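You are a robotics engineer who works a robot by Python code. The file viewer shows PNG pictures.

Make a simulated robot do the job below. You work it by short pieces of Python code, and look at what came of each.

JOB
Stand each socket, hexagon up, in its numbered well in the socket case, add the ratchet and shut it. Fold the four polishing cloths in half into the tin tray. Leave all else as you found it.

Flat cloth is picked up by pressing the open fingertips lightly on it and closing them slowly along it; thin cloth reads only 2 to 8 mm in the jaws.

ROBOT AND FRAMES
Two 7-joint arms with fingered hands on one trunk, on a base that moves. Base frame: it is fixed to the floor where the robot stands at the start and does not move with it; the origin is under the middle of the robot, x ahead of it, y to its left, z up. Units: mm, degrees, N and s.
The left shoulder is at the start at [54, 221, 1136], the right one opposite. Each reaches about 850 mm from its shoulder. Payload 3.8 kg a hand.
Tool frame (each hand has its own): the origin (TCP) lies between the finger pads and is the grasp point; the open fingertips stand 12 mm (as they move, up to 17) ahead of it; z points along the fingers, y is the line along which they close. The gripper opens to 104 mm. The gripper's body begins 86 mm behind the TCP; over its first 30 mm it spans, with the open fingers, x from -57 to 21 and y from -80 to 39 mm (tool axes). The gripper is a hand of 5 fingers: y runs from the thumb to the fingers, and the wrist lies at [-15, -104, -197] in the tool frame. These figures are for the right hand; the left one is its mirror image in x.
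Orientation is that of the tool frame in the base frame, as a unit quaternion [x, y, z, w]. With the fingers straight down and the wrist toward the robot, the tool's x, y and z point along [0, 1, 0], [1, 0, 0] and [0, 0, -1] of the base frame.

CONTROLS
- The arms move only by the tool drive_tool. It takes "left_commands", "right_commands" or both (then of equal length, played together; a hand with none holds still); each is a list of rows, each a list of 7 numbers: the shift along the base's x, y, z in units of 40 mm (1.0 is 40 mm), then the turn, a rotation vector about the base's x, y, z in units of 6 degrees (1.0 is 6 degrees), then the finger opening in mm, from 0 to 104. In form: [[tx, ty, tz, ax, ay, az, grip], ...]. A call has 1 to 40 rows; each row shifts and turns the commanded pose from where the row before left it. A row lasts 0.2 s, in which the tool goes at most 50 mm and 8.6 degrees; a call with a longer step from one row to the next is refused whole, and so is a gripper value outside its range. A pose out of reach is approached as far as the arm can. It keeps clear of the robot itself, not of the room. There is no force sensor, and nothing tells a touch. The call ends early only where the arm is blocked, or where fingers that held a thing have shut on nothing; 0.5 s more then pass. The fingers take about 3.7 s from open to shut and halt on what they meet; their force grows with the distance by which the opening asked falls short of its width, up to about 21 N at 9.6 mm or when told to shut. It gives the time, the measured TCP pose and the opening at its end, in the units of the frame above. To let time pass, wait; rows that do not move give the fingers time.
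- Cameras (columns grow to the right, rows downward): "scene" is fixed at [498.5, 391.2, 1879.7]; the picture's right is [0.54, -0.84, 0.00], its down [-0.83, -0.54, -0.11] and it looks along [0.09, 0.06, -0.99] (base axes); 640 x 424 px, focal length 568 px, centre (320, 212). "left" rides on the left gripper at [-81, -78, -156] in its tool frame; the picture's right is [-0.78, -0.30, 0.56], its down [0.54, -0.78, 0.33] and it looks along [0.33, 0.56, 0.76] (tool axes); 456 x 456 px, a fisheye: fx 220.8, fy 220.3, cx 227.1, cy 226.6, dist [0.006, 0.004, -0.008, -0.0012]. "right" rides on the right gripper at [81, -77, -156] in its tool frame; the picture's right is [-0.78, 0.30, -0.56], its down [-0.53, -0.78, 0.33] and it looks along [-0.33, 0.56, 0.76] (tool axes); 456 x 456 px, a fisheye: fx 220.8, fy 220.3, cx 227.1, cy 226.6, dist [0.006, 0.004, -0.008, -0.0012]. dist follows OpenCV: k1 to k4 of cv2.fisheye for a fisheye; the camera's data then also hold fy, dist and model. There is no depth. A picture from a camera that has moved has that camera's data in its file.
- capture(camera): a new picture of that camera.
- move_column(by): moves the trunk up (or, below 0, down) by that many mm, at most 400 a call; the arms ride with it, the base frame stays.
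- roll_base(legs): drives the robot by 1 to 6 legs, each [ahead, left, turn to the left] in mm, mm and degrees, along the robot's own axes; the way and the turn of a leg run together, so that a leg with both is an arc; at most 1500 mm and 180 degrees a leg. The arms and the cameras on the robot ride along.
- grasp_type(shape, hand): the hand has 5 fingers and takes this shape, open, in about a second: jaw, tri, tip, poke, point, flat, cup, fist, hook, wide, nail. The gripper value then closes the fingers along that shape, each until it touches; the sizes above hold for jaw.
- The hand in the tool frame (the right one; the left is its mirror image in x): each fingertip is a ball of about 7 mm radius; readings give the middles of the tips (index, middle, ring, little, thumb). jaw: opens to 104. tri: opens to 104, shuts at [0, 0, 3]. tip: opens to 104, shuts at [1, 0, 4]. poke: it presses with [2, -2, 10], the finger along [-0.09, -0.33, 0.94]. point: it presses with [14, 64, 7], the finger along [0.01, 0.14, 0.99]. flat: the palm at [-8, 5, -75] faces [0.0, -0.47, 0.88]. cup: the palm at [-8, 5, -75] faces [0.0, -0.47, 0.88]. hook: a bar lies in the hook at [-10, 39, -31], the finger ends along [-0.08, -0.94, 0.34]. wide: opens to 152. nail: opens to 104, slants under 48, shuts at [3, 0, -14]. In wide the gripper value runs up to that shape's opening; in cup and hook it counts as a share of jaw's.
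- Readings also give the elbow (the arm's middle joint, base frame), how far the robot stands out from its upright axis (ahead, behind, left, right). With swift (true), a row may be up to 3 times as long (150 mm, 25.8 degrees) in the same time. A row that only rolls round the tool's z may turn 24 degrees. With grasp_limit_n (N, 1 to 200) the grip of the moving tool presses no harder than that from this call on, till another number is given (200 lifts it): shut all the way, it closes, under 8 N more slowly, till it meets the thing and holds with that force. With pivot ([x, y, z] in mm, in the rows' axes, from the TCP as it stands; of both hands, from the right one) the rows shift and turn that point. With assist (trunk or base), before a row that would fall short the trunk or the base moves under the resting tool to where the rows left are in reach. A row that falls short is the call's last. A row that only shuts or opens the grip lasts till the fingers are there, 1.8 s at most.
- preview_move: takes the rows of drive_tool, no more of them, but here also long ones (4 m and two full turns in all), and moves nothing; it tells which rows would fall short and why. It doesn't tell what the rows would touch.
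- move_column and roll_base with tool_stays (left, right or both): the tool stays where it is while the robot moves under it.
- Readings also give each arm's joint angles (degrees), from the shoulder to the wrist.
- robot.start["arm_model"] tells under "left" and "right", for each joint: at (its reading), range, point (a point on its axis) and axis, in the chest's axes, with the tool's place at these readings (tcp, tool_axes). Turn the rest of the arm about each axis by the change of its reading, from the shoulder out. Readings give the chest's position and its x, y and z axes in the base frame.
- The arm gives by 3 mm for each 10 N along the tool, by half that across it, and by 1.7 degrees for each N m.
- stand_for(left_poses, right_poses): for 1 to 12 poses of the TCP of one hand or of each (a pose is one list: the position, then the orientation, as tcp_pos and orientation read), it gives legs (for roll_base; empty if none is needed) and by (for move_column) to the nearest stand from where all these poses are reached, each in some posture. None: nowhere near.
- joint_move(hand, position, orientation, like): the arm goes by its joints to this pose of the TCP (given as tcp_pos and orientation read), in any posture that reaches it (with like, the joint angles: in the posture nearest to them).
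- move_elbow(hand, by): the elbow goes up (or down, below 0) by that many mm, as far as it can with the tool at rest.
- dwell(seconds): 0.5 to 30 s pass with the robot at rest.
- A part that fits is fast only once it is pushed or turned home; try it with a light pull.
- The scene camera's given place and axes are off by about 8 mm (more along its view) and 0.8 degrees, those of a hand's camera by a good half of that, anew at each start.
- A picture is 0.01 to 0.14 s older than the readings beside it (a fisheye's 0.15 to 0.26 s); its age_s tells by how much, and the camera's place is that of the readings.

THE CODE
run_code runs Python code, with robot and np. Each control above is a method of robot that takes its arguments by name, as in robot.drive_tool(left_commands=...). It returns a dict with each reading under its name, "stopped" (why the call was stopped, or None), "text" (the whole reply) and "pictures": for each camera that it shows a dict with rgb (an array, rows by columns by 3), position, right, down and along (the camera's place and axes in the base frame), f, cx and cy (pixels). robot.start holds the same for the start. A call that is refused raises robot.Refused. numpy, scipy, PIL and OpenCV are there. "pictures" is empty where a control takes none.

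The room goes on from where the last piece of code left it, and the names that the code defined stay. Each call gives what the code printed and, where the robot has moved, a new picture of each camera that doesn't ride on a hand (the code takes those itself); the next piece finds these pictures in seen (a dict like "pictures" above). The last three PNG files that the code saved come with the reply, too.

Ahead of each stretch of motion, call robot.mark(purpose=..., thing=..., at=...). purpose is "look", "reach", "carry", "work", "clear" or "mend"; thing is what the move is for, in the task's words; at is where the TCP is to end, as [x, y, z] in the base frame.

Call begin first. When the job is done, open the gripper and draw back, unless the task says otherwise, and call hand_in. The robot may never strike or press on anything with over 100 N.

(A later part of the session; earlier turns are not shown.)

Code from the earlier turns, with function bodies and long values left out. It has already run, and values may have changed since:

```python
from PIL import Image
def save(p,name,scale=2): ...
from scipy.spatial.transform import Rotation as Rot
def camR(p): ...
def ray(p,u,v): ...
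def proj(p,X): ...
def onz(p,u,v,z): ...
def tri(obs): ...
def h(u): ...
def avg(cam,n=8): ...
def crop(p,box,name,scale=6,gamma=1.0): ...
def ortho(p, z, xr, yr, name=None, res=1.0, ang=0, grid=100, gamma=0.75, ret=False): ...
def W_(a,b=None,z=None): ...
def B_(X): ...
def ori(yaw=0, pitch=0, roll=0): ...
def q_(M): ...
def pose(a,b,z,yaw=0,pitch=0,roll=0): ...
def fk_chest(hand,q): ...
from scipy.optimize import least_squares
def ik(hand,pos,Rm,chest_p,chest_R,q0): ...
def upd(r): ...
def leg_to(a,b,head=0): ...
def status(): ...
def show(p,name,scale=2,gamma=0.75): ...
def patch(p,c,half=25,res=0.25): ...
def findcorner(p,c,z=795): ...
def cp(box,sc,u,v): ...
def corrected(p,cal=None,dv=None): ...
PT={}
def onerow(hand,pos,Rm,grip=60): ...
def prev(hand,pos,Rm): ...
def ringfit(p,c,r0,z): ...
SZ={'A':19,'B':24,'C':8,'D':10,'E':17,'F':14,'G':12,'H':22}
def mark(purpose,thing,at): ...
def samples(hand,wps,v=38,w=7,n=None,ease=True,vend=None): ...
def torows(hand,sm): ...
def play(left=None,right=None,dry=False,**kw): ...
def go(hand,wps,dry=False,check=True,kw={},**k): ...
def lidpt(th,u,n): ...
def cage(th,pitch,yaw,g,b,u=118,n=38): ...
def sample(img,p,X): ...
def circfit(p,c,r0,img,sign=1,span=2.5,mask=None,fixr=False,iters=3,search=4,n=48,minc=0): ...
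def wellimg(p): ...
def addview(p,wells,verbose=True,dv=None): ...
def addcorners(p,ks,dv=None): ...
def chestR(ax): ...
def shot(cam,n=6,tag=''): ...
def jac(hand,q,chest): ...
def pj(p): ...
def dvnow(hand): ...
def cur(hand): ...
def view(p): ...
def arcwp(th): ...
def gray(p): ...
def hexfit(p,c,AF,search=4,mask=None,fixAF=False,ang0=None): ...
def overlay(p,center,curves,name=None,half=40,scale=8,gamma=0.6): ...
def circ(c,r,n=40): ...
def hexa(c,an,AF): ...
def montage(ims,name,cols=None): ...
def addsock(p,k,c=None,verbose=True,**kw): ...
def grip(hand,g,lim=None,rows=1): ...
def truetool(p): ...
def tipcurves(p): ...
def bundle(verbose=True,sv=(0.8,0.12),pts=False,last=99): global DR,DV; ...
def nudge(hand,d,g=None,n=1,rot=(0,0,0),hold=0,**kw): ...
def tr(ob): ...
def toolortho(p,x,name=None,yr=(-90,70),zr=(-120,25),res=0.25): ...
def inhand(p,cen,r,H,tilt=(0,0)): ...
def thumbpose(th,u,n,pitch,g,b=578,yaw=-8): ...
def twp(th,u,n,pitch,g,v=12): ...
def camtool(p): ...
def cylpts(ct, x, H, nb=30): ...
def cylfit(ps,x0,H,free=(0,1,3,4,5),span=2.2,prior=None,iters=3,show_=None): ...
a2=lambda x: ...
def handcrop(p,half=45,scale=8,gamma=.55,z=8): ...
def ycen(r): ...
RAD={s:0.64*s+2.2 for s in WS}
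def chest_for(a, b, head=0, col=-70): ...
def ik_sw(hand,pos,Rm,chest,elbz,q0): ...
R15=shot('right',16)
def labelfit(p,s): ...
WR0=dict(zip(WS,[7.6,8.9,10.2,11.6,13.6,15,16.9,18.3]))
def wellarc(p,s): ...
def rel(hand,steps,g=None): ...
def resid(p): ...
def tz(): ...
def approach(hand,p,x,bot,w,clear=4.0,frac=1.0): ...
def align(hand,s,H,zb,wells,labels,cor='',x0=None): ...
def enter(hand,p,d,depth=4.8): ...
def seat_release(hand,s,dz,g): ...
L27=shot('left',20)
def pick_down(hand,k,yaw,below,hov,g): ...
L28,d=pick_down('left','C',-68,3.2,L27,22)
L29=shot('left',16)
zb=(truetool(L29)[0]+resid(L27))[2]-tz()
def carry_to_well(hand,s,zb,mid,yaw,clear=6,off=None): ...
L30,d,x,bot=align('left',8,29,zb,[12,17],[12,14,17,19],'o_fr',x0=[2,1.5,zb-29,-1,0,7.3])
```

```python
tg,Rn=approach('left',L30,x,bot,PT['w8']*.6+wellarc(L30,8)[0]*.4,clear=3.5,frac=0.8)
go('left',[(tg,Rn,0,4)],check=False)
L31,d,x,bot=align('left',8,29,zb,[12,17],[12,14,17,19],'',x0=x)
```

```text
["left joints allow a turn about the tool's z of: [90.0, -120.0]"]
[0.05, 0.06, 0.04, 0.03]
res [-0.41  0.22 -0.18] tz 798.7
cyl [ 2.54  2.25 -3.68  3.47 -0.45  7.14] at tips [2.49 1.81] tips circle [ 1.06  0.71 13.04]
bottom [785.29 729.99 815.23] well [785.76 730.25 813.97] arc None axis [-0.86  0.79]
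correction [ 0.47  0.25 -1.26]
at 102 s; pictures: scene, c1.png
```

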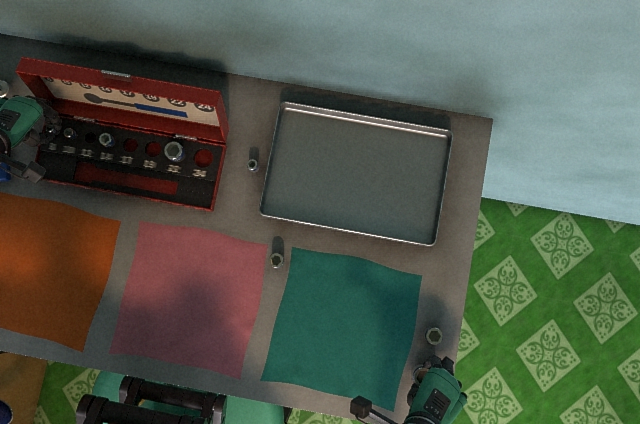

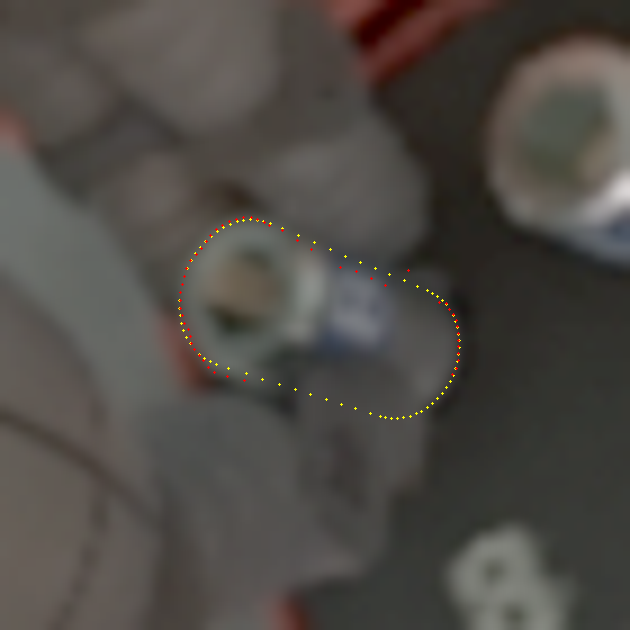

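```python
def boost(p,c,curves,half=22,scale=15):
    q=dict(view(p));a=p['rgb'].astype(float);u,v=np.round(proj(q,W_(c))).astype(int);w=a[v-half:v+half,u-half:u+half]
    lo,hi=np.percentile(w,1),np.percentile(w,88);q['rgb']=(255*np.clip((a-lo)/(hi-lo),0,1)).astype(np.uint8)
    return overlay(q,c,curves,half=half,scale=scale,gamma=.8)
ims=[]
for p in(L30,L31):
    t,Rm=truetool(p);ims.append(boost(p,t+Rm@np.array([2,1,16]),[(circ(PT['w8'],7.6),'red'),(circ(t+Rm@bot,7.1),'cyan')]))
montage(ims,'c1.png')
```

```text
at 102 s; pictures: c1.png
```

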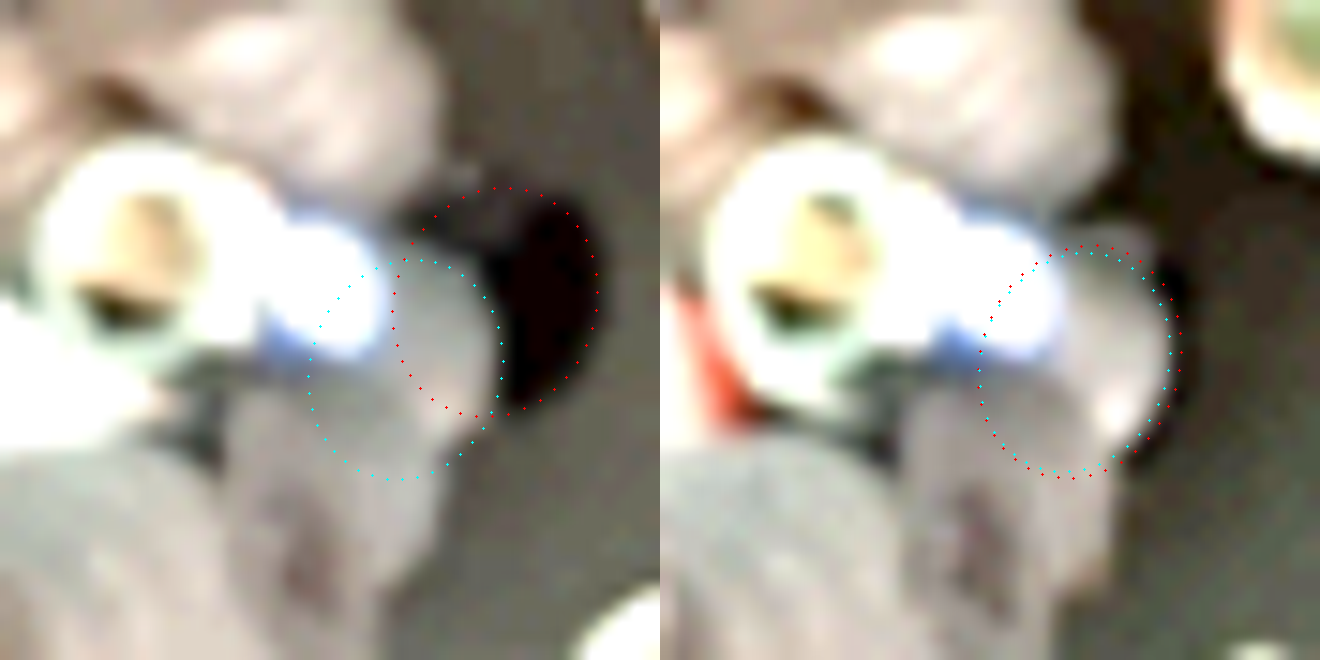

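```python
L32=shot('left',60)
def fixedcrop(p,box,lo,hi,scale=16,gamma=.7):
    a=p['rgb'][box[1]:box[3],box[0]:box[2]].astype(float);a=(255*np.clip((a-lo)/(hi-lo),0,1)**gamma).astype(np.uint8)
    return Image.fromarray(a).resize((a.shape[1]*scale,a.shape[0]*scale),Image.LANCZOS)
bx_=(216,258,258,294)
montage([fixedcrop(L29,bx_,50,150),fixedcrop(L30,bx_,0,90),fixedcrop(L32,bx_,0,90),fixedcrop(L28,bx_,50,150)],'c1.png',2)
```

```text
at 102 s; pictures: c1.png
```

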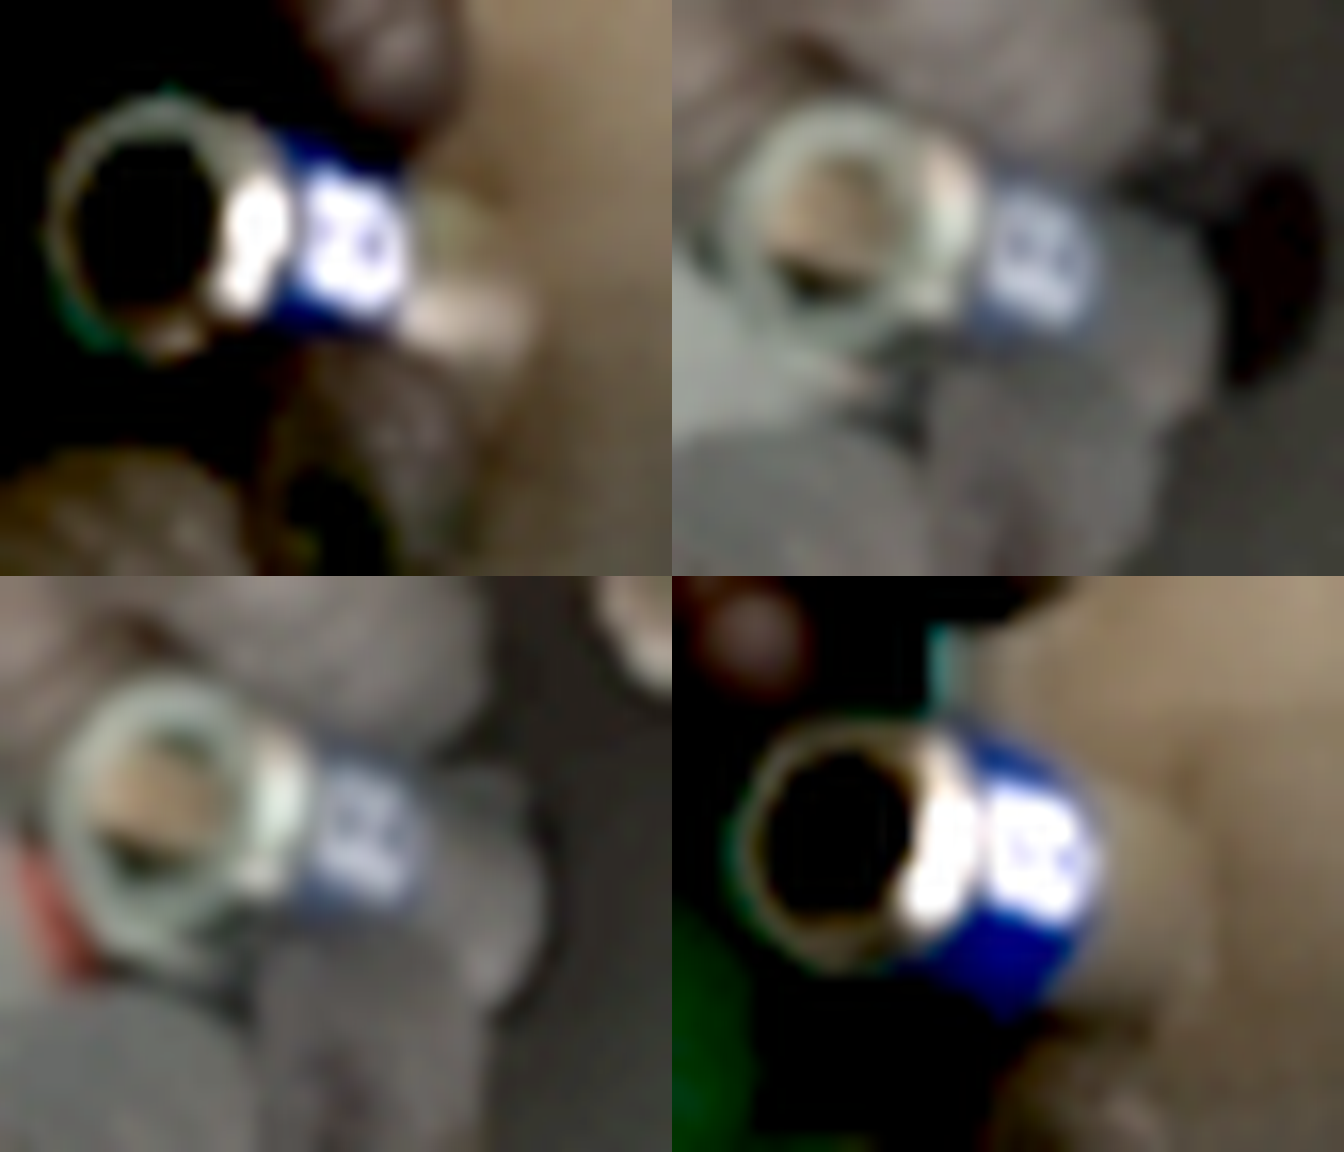

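```python
play(left=rel('left',[(0.45,0.2,0),(0,0,-2),(0,0,-2),(0,0,-2)]))
L33=shot('left',24);montage([fixedcrop(L32,bx_,0,90),fixedcrop(L33,bx_,0,90)],'c1.png');print(a2(B_(L33['tcp']-L32['tcp'])),L33['tips'][[0,1,4]],L32['tips'][[0,1,4]])
```

```text
["left joints allow a turn about the tool's z of: [90.0, -120.0]"]
[ 0.71  0.14 -6.2 ] [[ -9.    9.    4.6]
 [  9.2  10.9   2.8]
 [ -0.8 -12.2   3.5]] [[ -9.    9.    4.6]
 [  9.2  10.9   2.8]
 [ -0.8 -12.2   3.5]]
at 103 s; pictures: scene, c1.png
```

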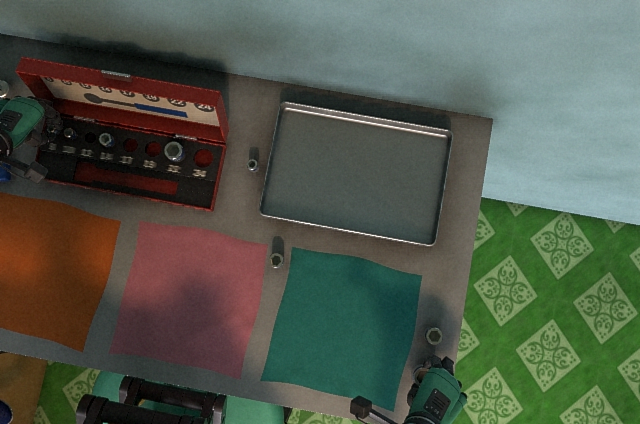

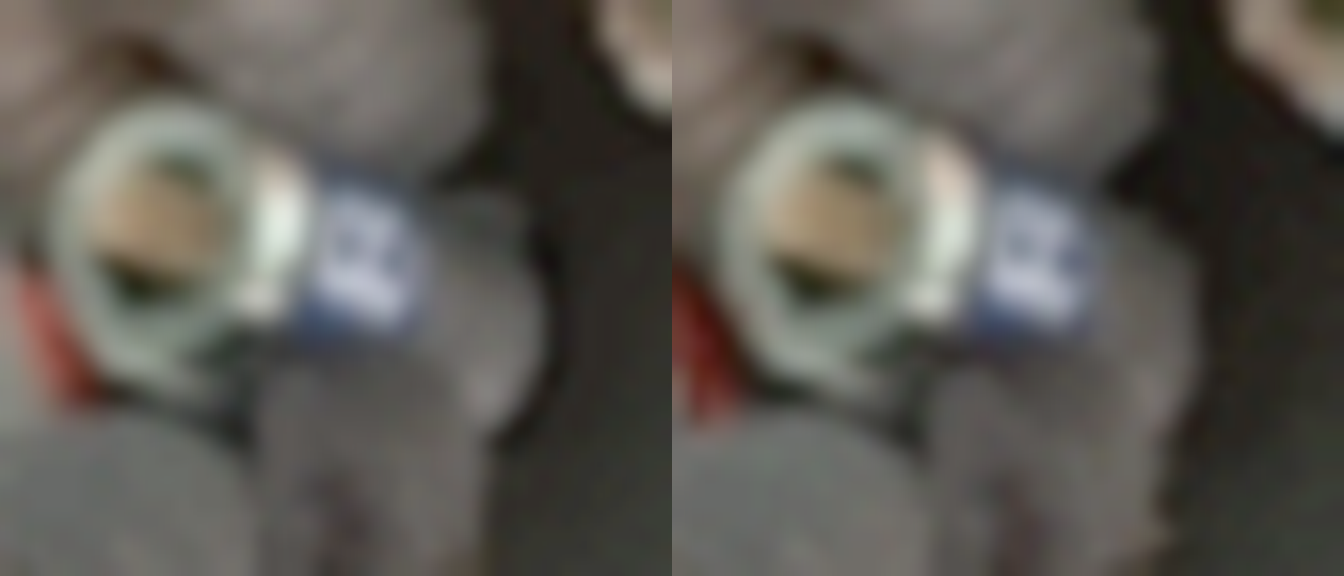

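```python
L34=seat_release('left',8,-6.0,22)
G=PT['kG'];pl,_=cur('left');y=-25
mark('reach','socket 12',(G[0],G[1],827))
go('left',[(pl+[-2,0,32],None,28,18),((745,620,885),ori(-8,0),28),((750,420,885),ori(-20,0),28),((G[0]-2,G[1]+1,860),ori(y,0),28,25)]);status()
L35=shot('left',20);show(L35,'c1.png');handcrop(L34).save('c2.png')
addsock(L35,'G');addsock(L35,'E');addcorners(L35,'p_fr g_fl')
bundle(last=2);print(PT['kG'],tz(),truetool(L35)[0],resid(L35))
```

```text
["left joints allow a turn about the tool's z of: [90.0, -120.0]"]
grip 21.7 [[-8.7, 18.9, 3.8], [9.2, 18.2, 4.2], [24.7, -5.7, -57.8], [37.0, -8.5, -62.9], [-0.3, -19.2, 3.0]] t 105.1
16 rows: ['every row is in reach']
["left joints allow a turn about the tool's z of: [40.0, -40.0]"]
t 108.8 base [111.3 489.5] -0.2 chest [ 156.3  487.5 1066.4] bow 14.5
left [787.4 343.6 862.2] yaw/pitch/roll [-25.4   0.   -0.3] grip 26.2 tri q [101.1  -5.7 -82.6  48.5  63.6 -61.2  32.8] elb [ 482.5  649.7 1043.7]
right [468.  -35.4 830. ] yaw/pitch/roll [-28.3  -0.1  -0.7] grip 29.6 tri q [ 114.4  127.9 -101.2  129.9 -118.1   60.5 -144. ] elb [  41.4   18.7 1024.1]
G 66 left [791.5 345.5 831.4] [ 1.  11.5 16.2]
E 66 left [625.2 266.2 834.4] [ 0.9 17.1 19.4]
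scene [ 4.44  5.    7.06  0.3  -0.8  -0.42] 
left [-1.99 -5.6   3.44  0.04 -0.06 -0.29] [-0.13 -0.19 -0.13 -0.36 -0.5  -0.19  0.23]
right [-0.95 -3.79  2.41 -0.02  0.2  -0.36] [ 0.28  0.05  0.03  0.17  0.39 -0.07  0.14]
62 left rms 0.05 [ 0.56  2.67 -2.78  0.44  0.14  0.42] res [-0.42  0.37 -0.29  0.02  0.03 -0.  ] []
66 left rms 0.12 [ 0.08  1.08 -1.85  0.46 -0.01  0.42] res [-1.07 -0.7   0.53  0.    0.05 -0.01] []
[790.4 344.6 831.7] 798.7968388945831 [787.5 344.7 860.4] [-1.1 -0.7  0.5]
at 109 s; pictures: scene, c1.png, c2.png
```

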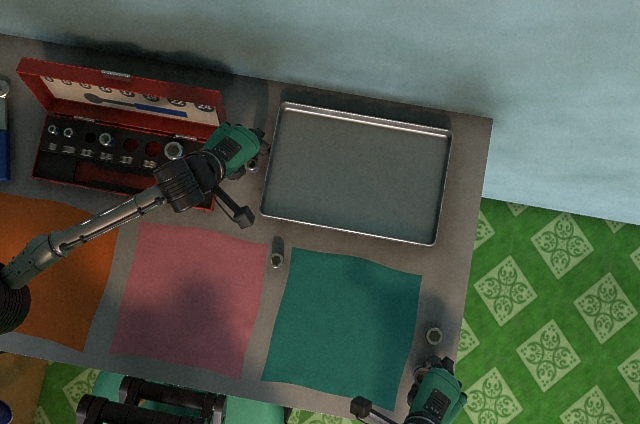

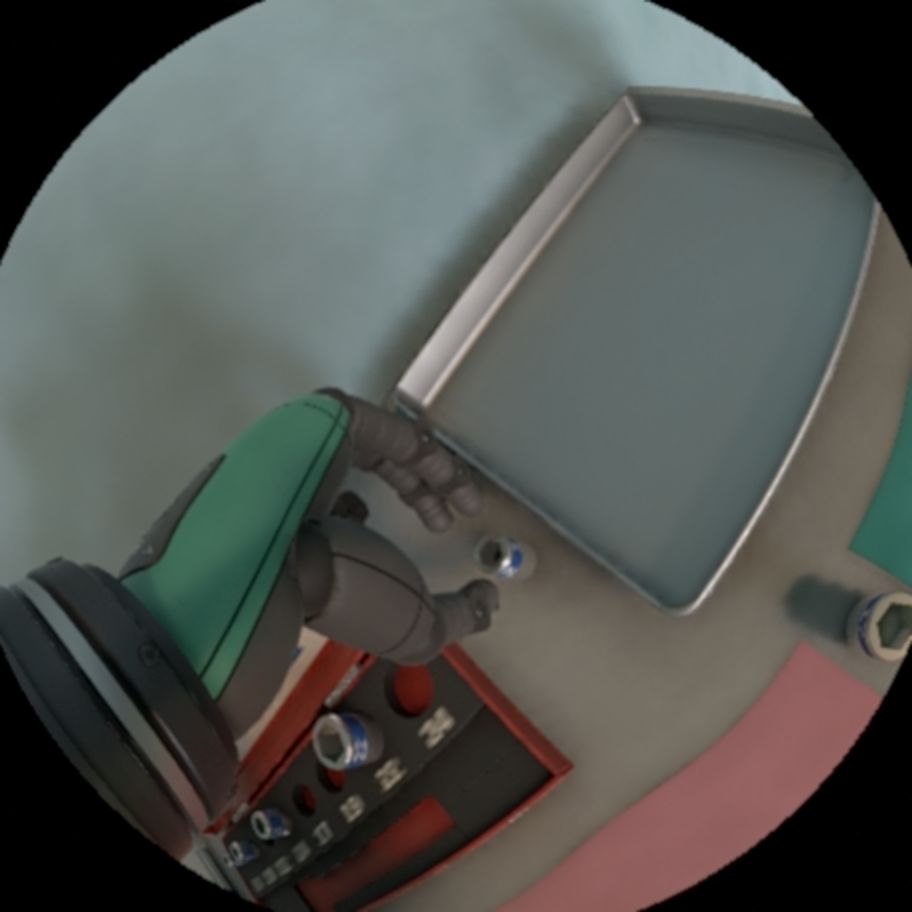

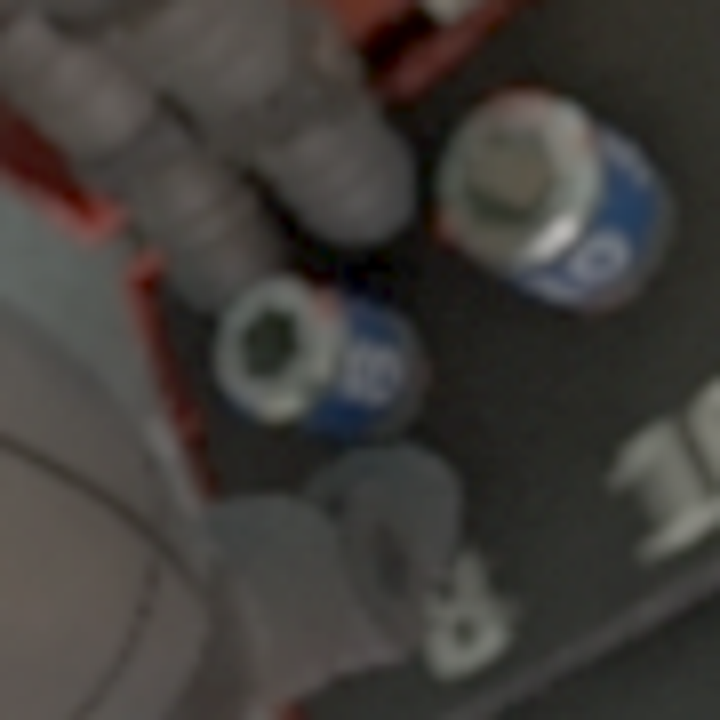

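```python
addview(L35,[24]);bundle(verbose=False)
L36,d=pick_down('left','G',-25,4.5,L35,27)
```

```text
66 24 [788.8 440.5 814.2] [17.9  0.2 46. ]
["left joints allow a turn about the tool's z of: [40.0, -40.0]"]
[789.43 344.73 831.09] [-0.  11.5 13.5] in tool [-0.88 -0.6  -4.04] want y 1.3470401141026693
shift [-2.14  0.    0.  ] tool [790.35 345.3  827.05] zb 28.905413186307328 H 32.94317885758312
at 110 s; pictures: scene, c1.png
```

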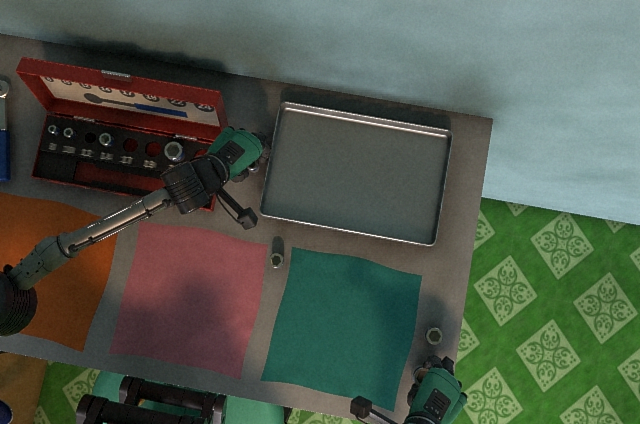

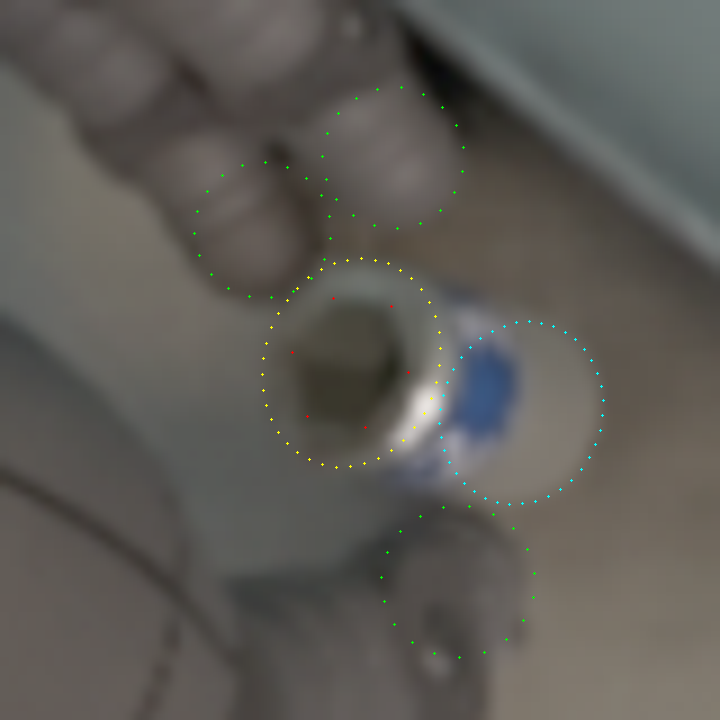

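```python
nudge('left',(-2.2,-0.5,0));grip('left',0,6)
L37=shot('left',10);zb=(truetool(L37)[0]+resid(L35))[2]-tz();print(zb)
carry_to_well('left',12,zb,[((760,420,892),ori(-20,0),0),((750,600,890),ori(-8,0),0)],-3,clear=7,off=[0.5,2,0])
L38,d,x,bot=align('left',12,32.6,zb,[17,19],[14,17,19,22],'o_fr')
montage([handcrop(L37,35,9),handcrop(L38,35,9)],'c2.png')
```

```text
left true [788.  345.4 827.3] grip 26.2 t 110.8
grip 9.3 [[-8.7, 12.5, 5.0], [7.6, 13.1, 3.8], [24.3, -6.7, -60.8], [36.4, -8.0, -67.6], [0.4, -14.5, 2.5]] t 112.3
29.209877377393354
15 rows: ['every row is in reach']
["left joints allow a turn about the tool's z of: [90.0, -110.0]"]
[0.05, 0.04, 0.03, 0.05]
res [-0.21 -0.25  1.37] tz 798.9
cyl [ 1.98  0.18 -3.39 -4.64  0.11 10.57] at tips [2.   0.74] tips circle [-0.34  0.02 14.54]
bottom [787.23 664.4  822.49] well [786.63 662.41 814.33] arc ('[786.11 661.76 814.33]', 0.12, 21) axis [ 4.74 -0.06]
correction [-0.81 -2.25 -8.16]
at 116 s; pictures: scene, c1.png, c2.png
```

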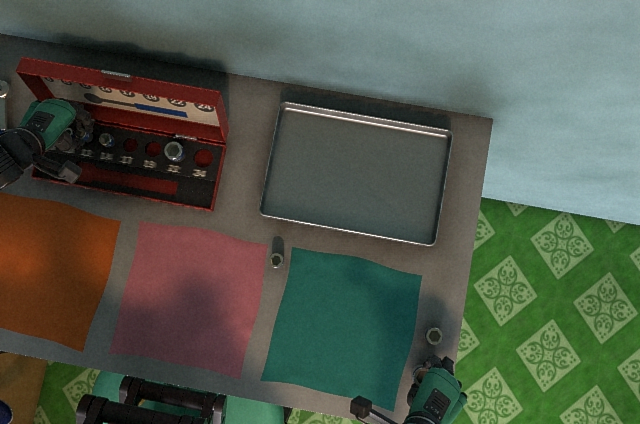

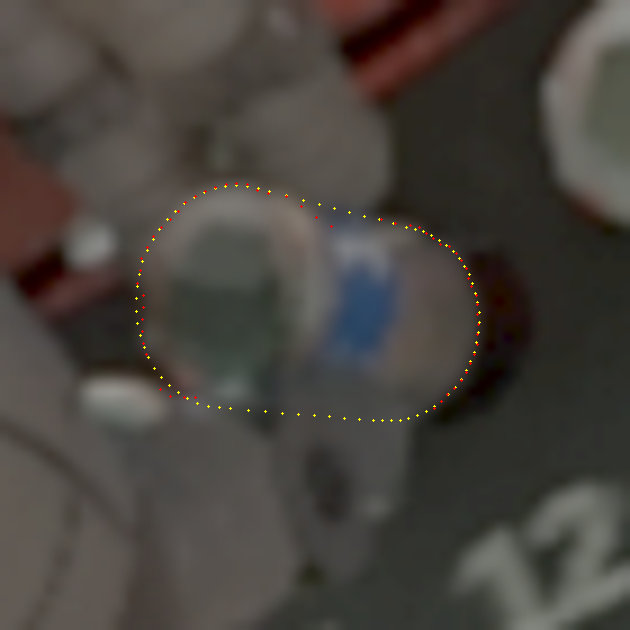

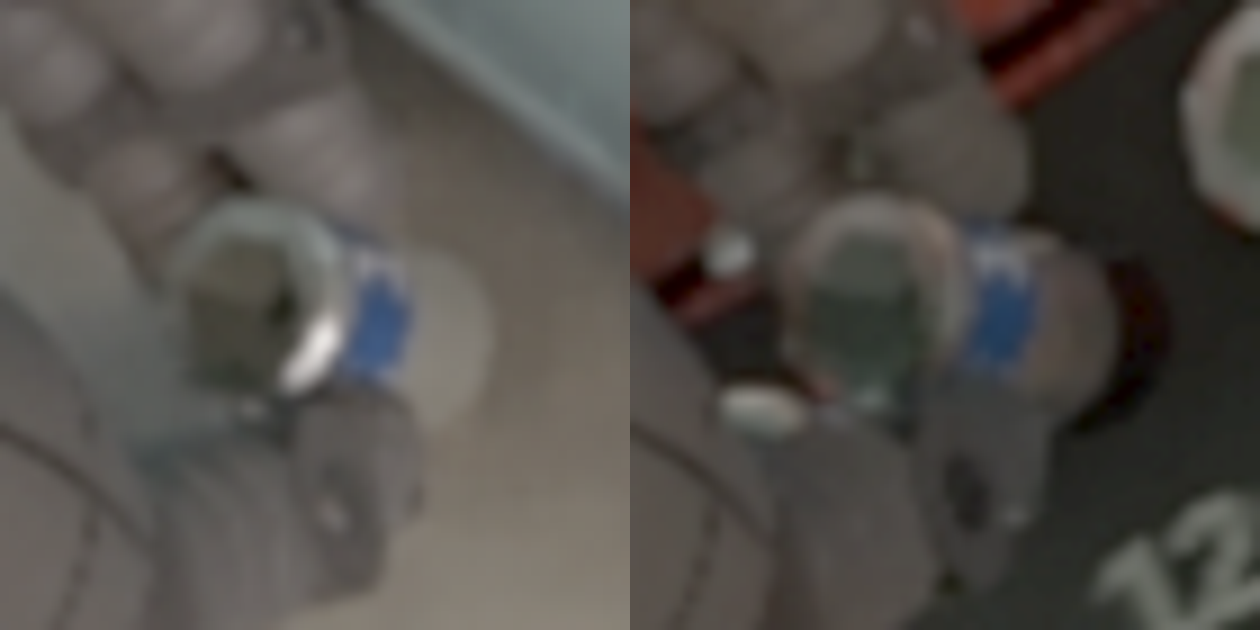

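```python
x2,bot2=cylfit([L38],[1.5,0.7,zb-32.6,-3,-1,9.9],32.6,free=(0,1,3,4),show_='c1.png');print(a2(x2),a2(bot2),a2(bot))
tg,Rn=approach('left',L38,x2,bot2,PT['w12']*.6+wellarc(L38,12)[0]*.4,clear=4,frac=0.7)
go('left',[(tg,Rn,0,4)],check=False)
_cylfit=cylfit
def align(hand,s,H,zb,wells,labels,cor='',x0=None):
    p=shot(hand,30)
    if x0 is None: x0=[1.2 if hand=='left' else -0.5,ycen(RAD[s]),zb-H,-1.5,0,WR0[s]-.35]
    x,bot=cylfit([p],x0,H,show_='c1.png',free=(0,1,3,4))
    if wells: addview(p,wells,verbose=False)
    lf=[labelfit(p,k) for k in labels];print([l[2] for l in lf])
    if cor: addcorners(p,cor)
    bundle(verbose=False);print('res',a2(resid(p)),'tz',round(tz(),1))
    t,Rm=truetool(p);wa=wellarc(p,s);b=t+Rm@bot
    tp=p['tips'][[0,1,4]];cc=least_squares(lambda v:np.linalg.norm(tp[:,:2]-v[:2],axis=1)-v[2],[0,0,15]).x
    print('cyl',a2(x),'at tips',a2(x[:2]+(bot[:2]-x[:2])*(3.5-x[2])/H),'tips circle',a2(cc))
    print('bottom',a2(b),'well',a2(PT[f'w{s}']),'arc',None if wa is None else (a2(wa[0]),round(wa[2],2),wa[3]),'axis',a2(np.degrees((Rm@Rot.from_rotvec(np.radians([x[3],x[4],0])).as_matrix())[:2,2])))
    tgt=PT[f'w{s}'] if wa is None else (PT[f'w{s}']*.6+wa[0]*.4)
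    boost(p,t+Rm@np.array([0,1,zb-12]),[(circ(tgt,WR0[s]),'red'),(circ(b,x[5]),'cyan')],half=32,scale=11).save('c2.png')
    print('correction',a2(tgt-b));return p,tgt-b,x,bot
L39,d,x,bot=align('left',12,32.6,zb,[17,19],[14,17,19,22],'',x0=x2)
```

```text
[ 2.43  1.19 -3.39 -1.93 -2.29  9.9 ] [ 1.13  2.29 29.17] [ 2.05  2.82 29.1 ]
["left joints allow a turn about the tool's z of: [90.0, -100.0]"]
[0.05, 0.04, 0.03, 0.05]
res [-0.19 -0.26 -0.39] tz 798.9
cyl [ 2.48  1.04 -3.39 -1.55 -2.27  9.9 ] at tips [2.21 1.22] tips circle [-0.34  0.02 14.54]
bottom [786.91 661.41 816.4 ] well [786.61 662.43 814.3 ] arc None axis [ 0.43 -1.  ]
correction [-0.3   1.01 -2.09]
at 117 s; pictures: scene, c1.png, c2.png
```

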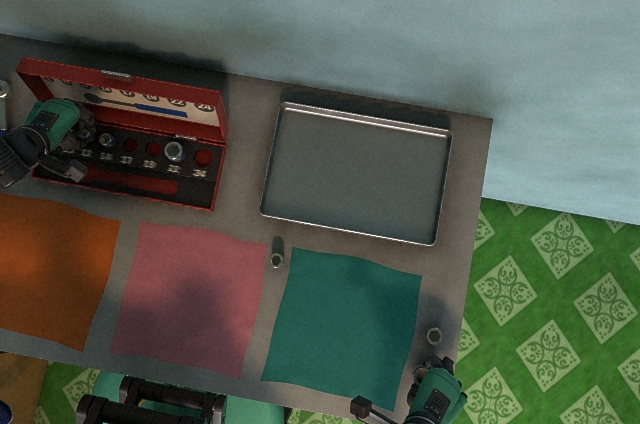

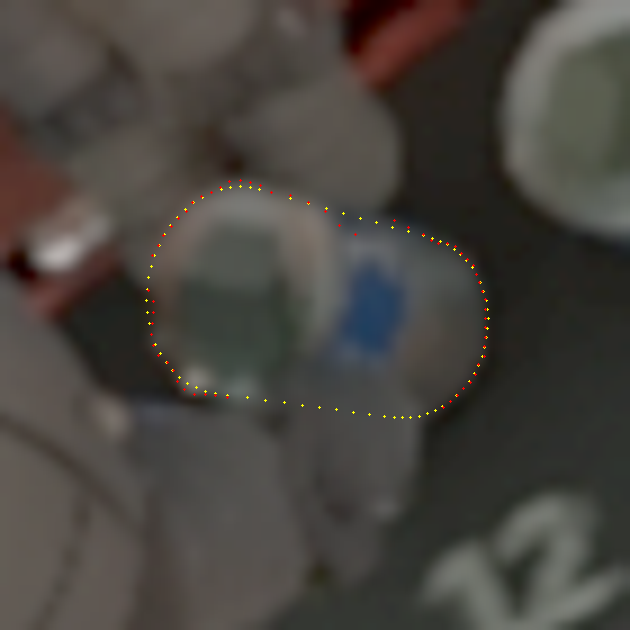

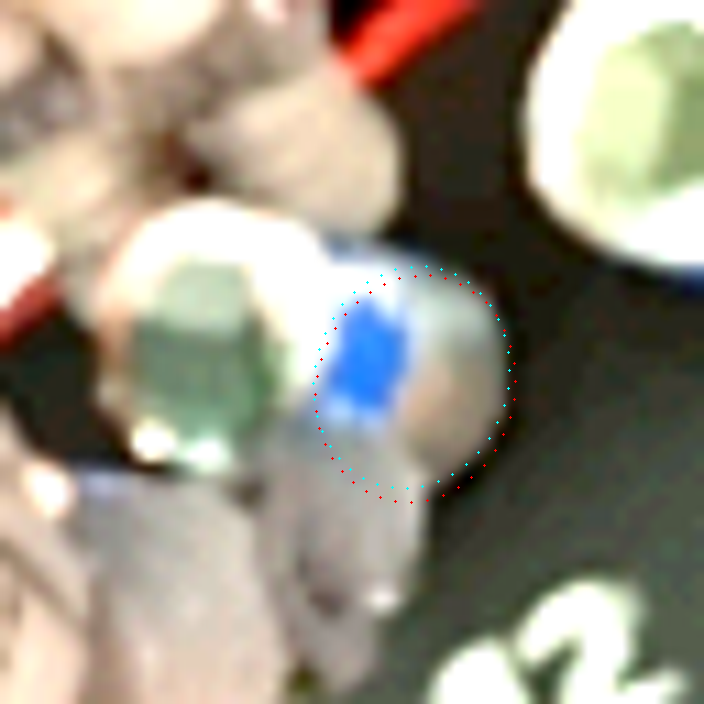

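```python
play(left=rel('left',[(-0.3,0.8,0),(0,0,-2.3),(0,0,-2.3),(0,0,-2.3)]))
L40=shot('left',24);bx_=(212,254,262,298);montage([fixedcrop(L39,bx_,0,100,14),fixedcrop(L40,bx_,0,100,14)],'c1.png');print(a2(B_(L40['tcp']-L39['tcp'])))
```

```text
["left joints allow a turn about the tool's z of: [90.0, -100.0]"]
[-0.48  1.71 -6.9 ]
at 118 s; pictures: scene, c1.png
```

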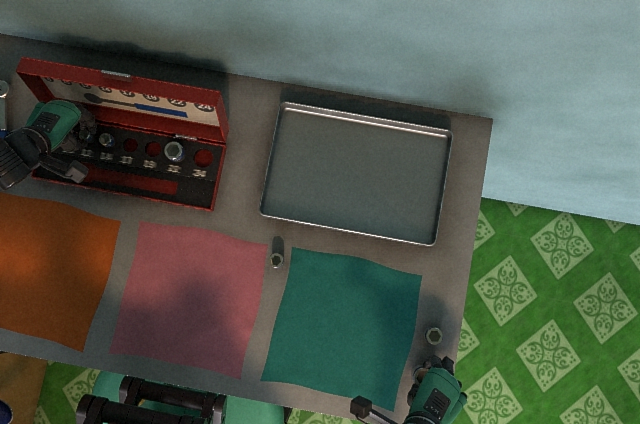

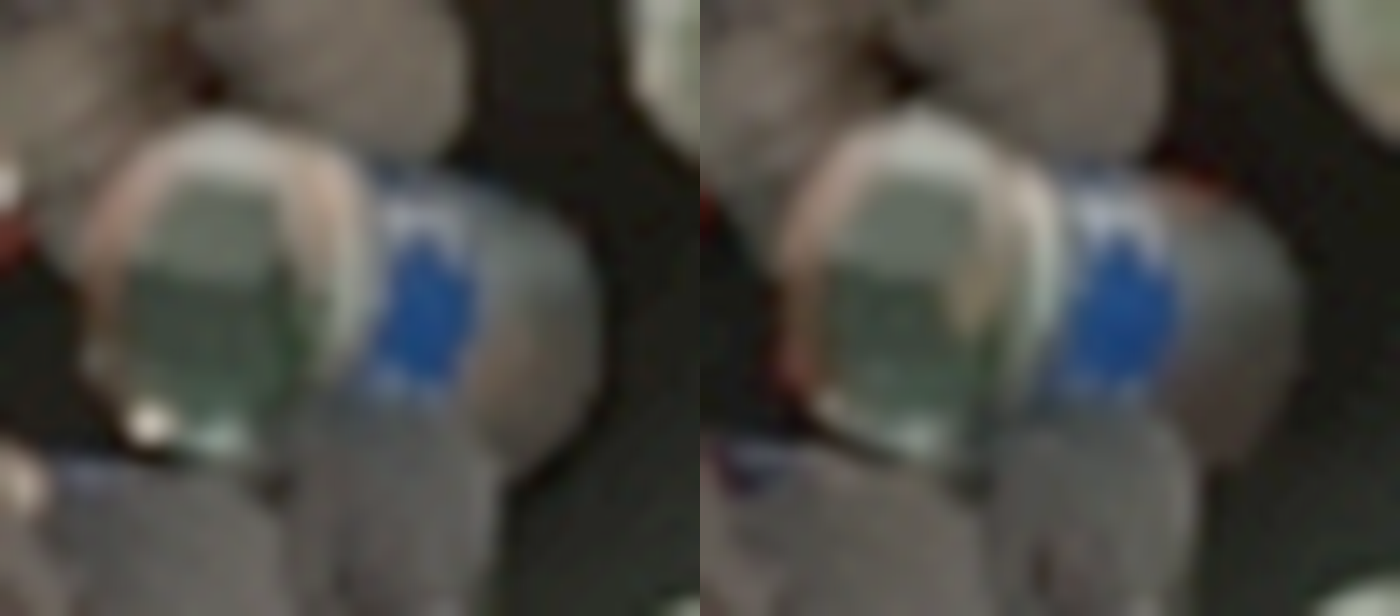

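```python
addview(L40,[17,19],verbose=False);[labelfit(L40,k) for k in(14,17,19,22)];bundle(verbose=False)
ims=[]
for p in(L39,L40):
    t,Rm=truetool(p);print(a2(t));ims.append(boost(p,t+Rm@np.array([0,1,17]),[(circ(PT['w12'],10.2),'red'),(circ(t+Rm@bot,9.9),'cyan')],half=28,scale=12))
montage(ims,'c1.png')
```

```text
[785.56 659.7  845.62]
[784.86 660.86 840.88]
at 118 s; pictures: c1.png
```

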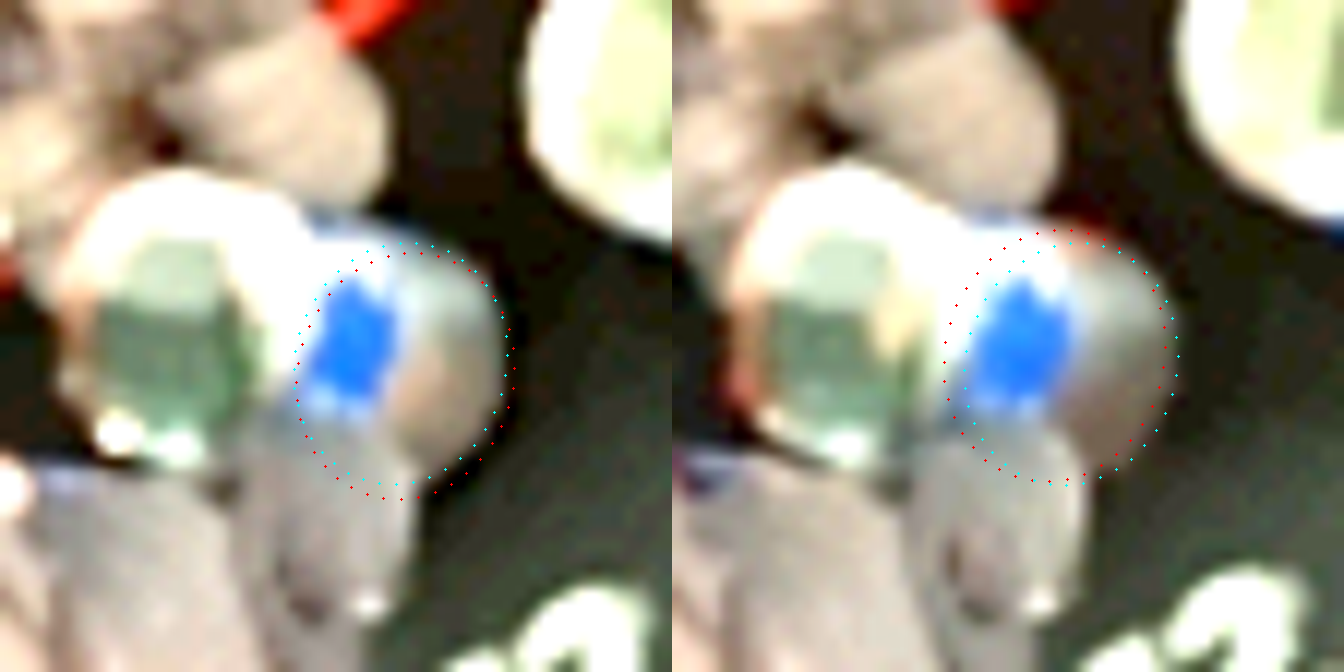

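```python
t,Rm=truetool(L40);zb2=t[2]-PT['w12'][2];print(zb2)
for p in(L39,L40):
    t,Rm=truetool(p)
    x3,bot3=cylfit([p],[1.2,0,zb2-32.6,-1.5,-2,9.9],32.6,free=(0,1,3,4));print(a2(x3),a2(bot3),'bottom',a2(t+Rm@bot3),'corr',a2(PT['w12']-(t+Rm@bot3)))
```

```text
26.475029868238607
[ 0.71 -0.51 -6.12 -2.59 -0.88  9.9 ] [ 0.21  0.97 26.44] bottom [786.1  660.49 819.18] corr [ 0.62  1.96 -4.78]
[ 0.66 -0.26 -6.12 -3.03 -1.06  9.9 ] [ 0.06  1.47 26.42] bottom [785.9  661.43 814.44] corr [ 0.81  1.02 -0.04]
at 118 s; pictures: none, as the robot has not moved
```

```python
mark('mend','socket 12',(786,662,836))
play(left=rel('left',[(0,0,3.0),(0.8,0.9,0),(0,0,-2.5),(0,0,-3)]))
L41=shot('left',24);addview(L41,[17,19],verbose=False);[labelfit(L41,k) for k in(14,17,19,22)];bundle(verbose=False)
t,Rm=truetool(L41);print(a2(t),a2(B_(L41['tcp']-L40['tcp'])),'bottom',a2(t+Rm@bot3),a2(PT['w12']))
montage([fixedcrop(L40,bx_,0,100,14),fixedcrop(L41,bx_,0,100,14)],'c1.png')
```

```text
["left joints allow a turn about the tool's z of: [90.0, -100.0]"]
[785.52 661.58 838.36] [ 0.39  0.16 -2.  ] bottom [786.55 662.08 811.92] [786.77 662.45 814.44]
at 119 s; pictures: scene, c1.png
```

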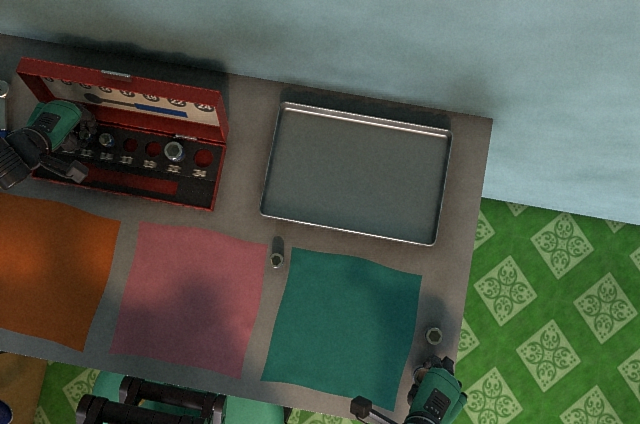

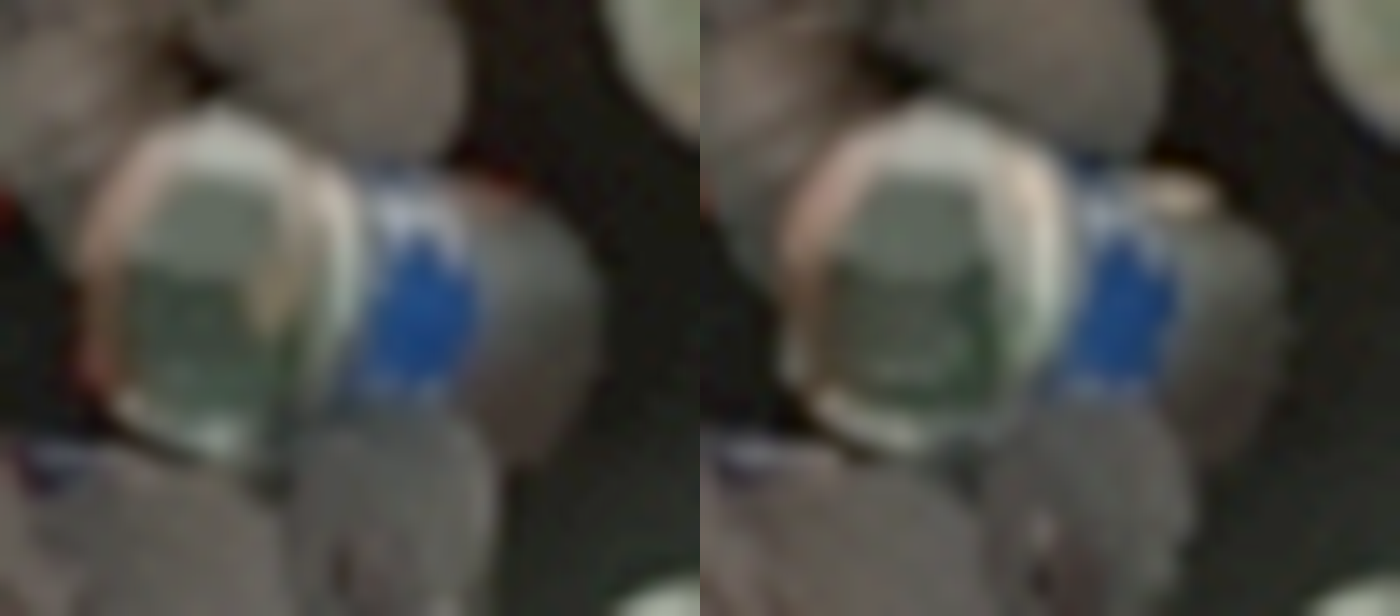

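```python
play(left=rel('left',[(0,0,-3),(0,0,-3)]))
L42=shot('left',24);addview(L42,[17,19],verbose=False);[labelfit(L42,k) for k in(14,17,19,22)];bundle(verbose=False)
t,Rm=truetool(L42);print(a2(t),a2(B_(L42['tcp']-L41['tcp'])),'bottom',a2(t+Rm@bot3),a2(PT['w12']),[a2(resid(p)) for p in(L38,L39,L40,L41,L42)])
montage([fixedcrop(L41,bx_,0,100,14),fixedcrop(L42,bx_,0,100,14)],'c1.png')
```

```text
["left joints allow a turn about the tool's z of: [90.0, -100.0]"]
[785.96 661.48 831.42] [-0.28 -0.42 -5.8 ] bottom [786.97 662.01 804.98] [786.72 662.45 814.43] ['[-0.2  -0.11  1.15]', '[-0.21 -0.15 -0.68]', '[-0.4  -0.72  1.49]', '[-0.19 -0.18  0.96]', '[ 0.6   0.14 -0.15]']
at 120 s; pictures: scene, c1.png
```

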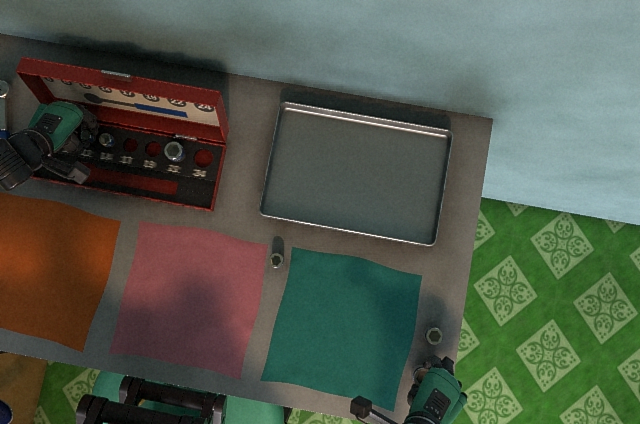

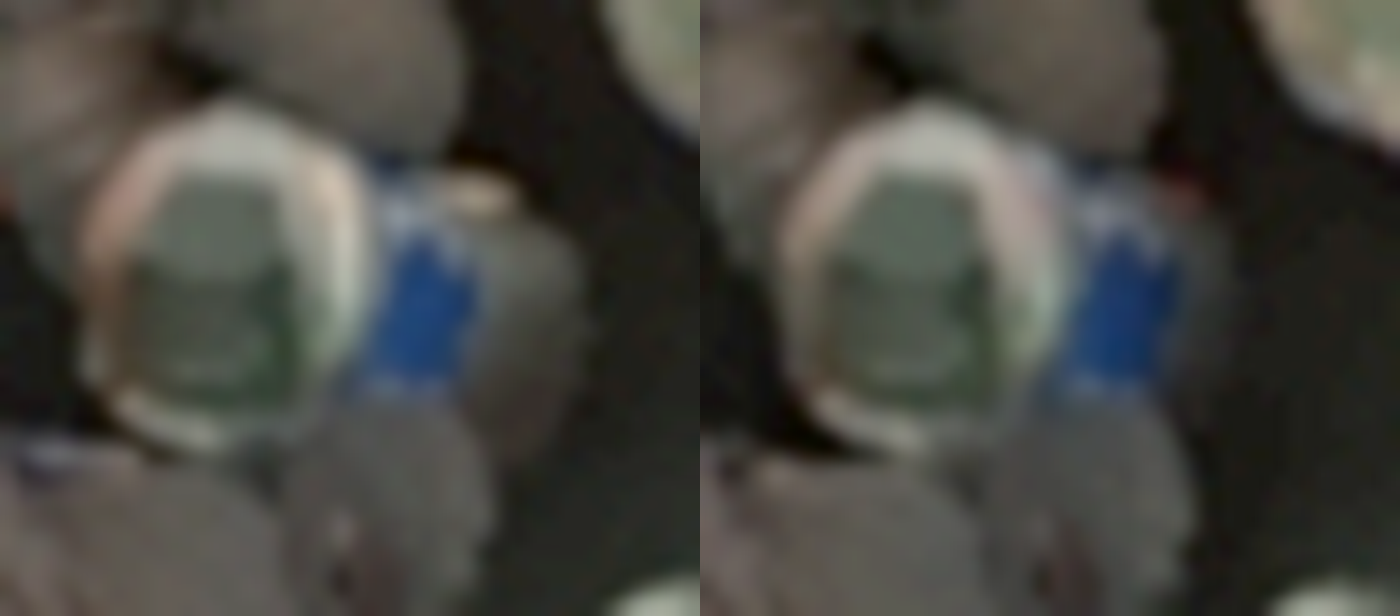

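```python
mark('carry','socket 12',(786,662,830))
play(left=rel('left',[(0,0,-1.8)]));mark('clear','socket 12',(786,662,865));grip('left',26)
L43=shot('left',8)
R18=shot('right',16);zbR=(truetool(R18)[0]+resid(R15))[2]-tz();HB=PT['kB'][2]-tz();print(zbR,HB)
pl,_=cur('left');pr,_=cur('right')
smL=samples('left',[(pl+[-2,0,34],None,34,18),((745,760,885),ori(-40,0),34),((751,830,850),ori(-75,0),34,25)])
w=PT['w24'];Rm=ori(-5,0);hv=w+[0,0,7+zbR]-B_(Rm@np.array([-0.7,0.6,0]))
smR=samples('right',[(pr+[0,0,30],None,0,14),((570,60,895),ori(-22,0),0),((735,370,897),ori(-7,0),0),(hv+[-8,0,20],Rm,0),(hv,Rm,0,12)])
assert play(left=smL,right=smR,dry=True)
mark('carry','socket 24',hv-[0,0,18])
play(left=smL,right=smR);status()
R19,d,x,bot=align('right',24,HB,zbR,[17,19],[12,14,17,19,22],'p_fl p_fr')
L44=shot('left',16);show(L44,'c3.png')
```

```text
["left joints allow a turn about the tool's z of: [90.0, -100.0]"]
grip 23.9 [[-9.7, 20.8, 4.3], [9.2, 20.0, 4.5], [24.8, -7.4, -56.3], [36.9, -8.3, -63.0], [0.9, -20.4, 2.6]] t 122.0
35.110513370382364 39.87964409200936
22 rows: ['every row is in reach']
["left joints allow a turn about the tool's z of: [20.0, -210.0]", "right joints allow a turn about the tool's z of: [70.0, -40.0]"]
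t 126.7 base [111.3 489.5] -0.2 chest [ 156.8  488.  1066.3] bow 14.5
left [749.9 828.3 851.4] yaw/pitch/roll [-75.7  -0.2  -0.2] grip 31.2 tri q [ 94.   47.6 -69.4  49.7 111.9 -85.5 -75.1] elb [ 410.9  905.8 1027.1]
right [786.7 441.  854.5] yaw/pitch/roll [-5.3 -0.  -0.6] grip 29.3 tri q [ 107.8   22.6  -95.3   79.4 -120.7   71.  -111.6] elb [ 474.6  181.2 1070.1]
[0.07, 0.07, 0.04, 0.06, 0.07]
res [0.05 0.16 2.46] tz 799.0
cyl [-0.94  2.92 -4.77  2.12 -0.76 17.95] at tips [-1.05  2.61] tips circle [-0.62  0.95 22.07]
bottom [787.67 441.04 825.11] well [788.24 441.26 814.42] arc ('[788.36 441.57 814.42]', 0.15, 20) axis [-2.18 -0.75]
correction [  0.62   0.34 -10.69]
at 127 s; pictures: scene, c1.png, c2.png, c3.png
```

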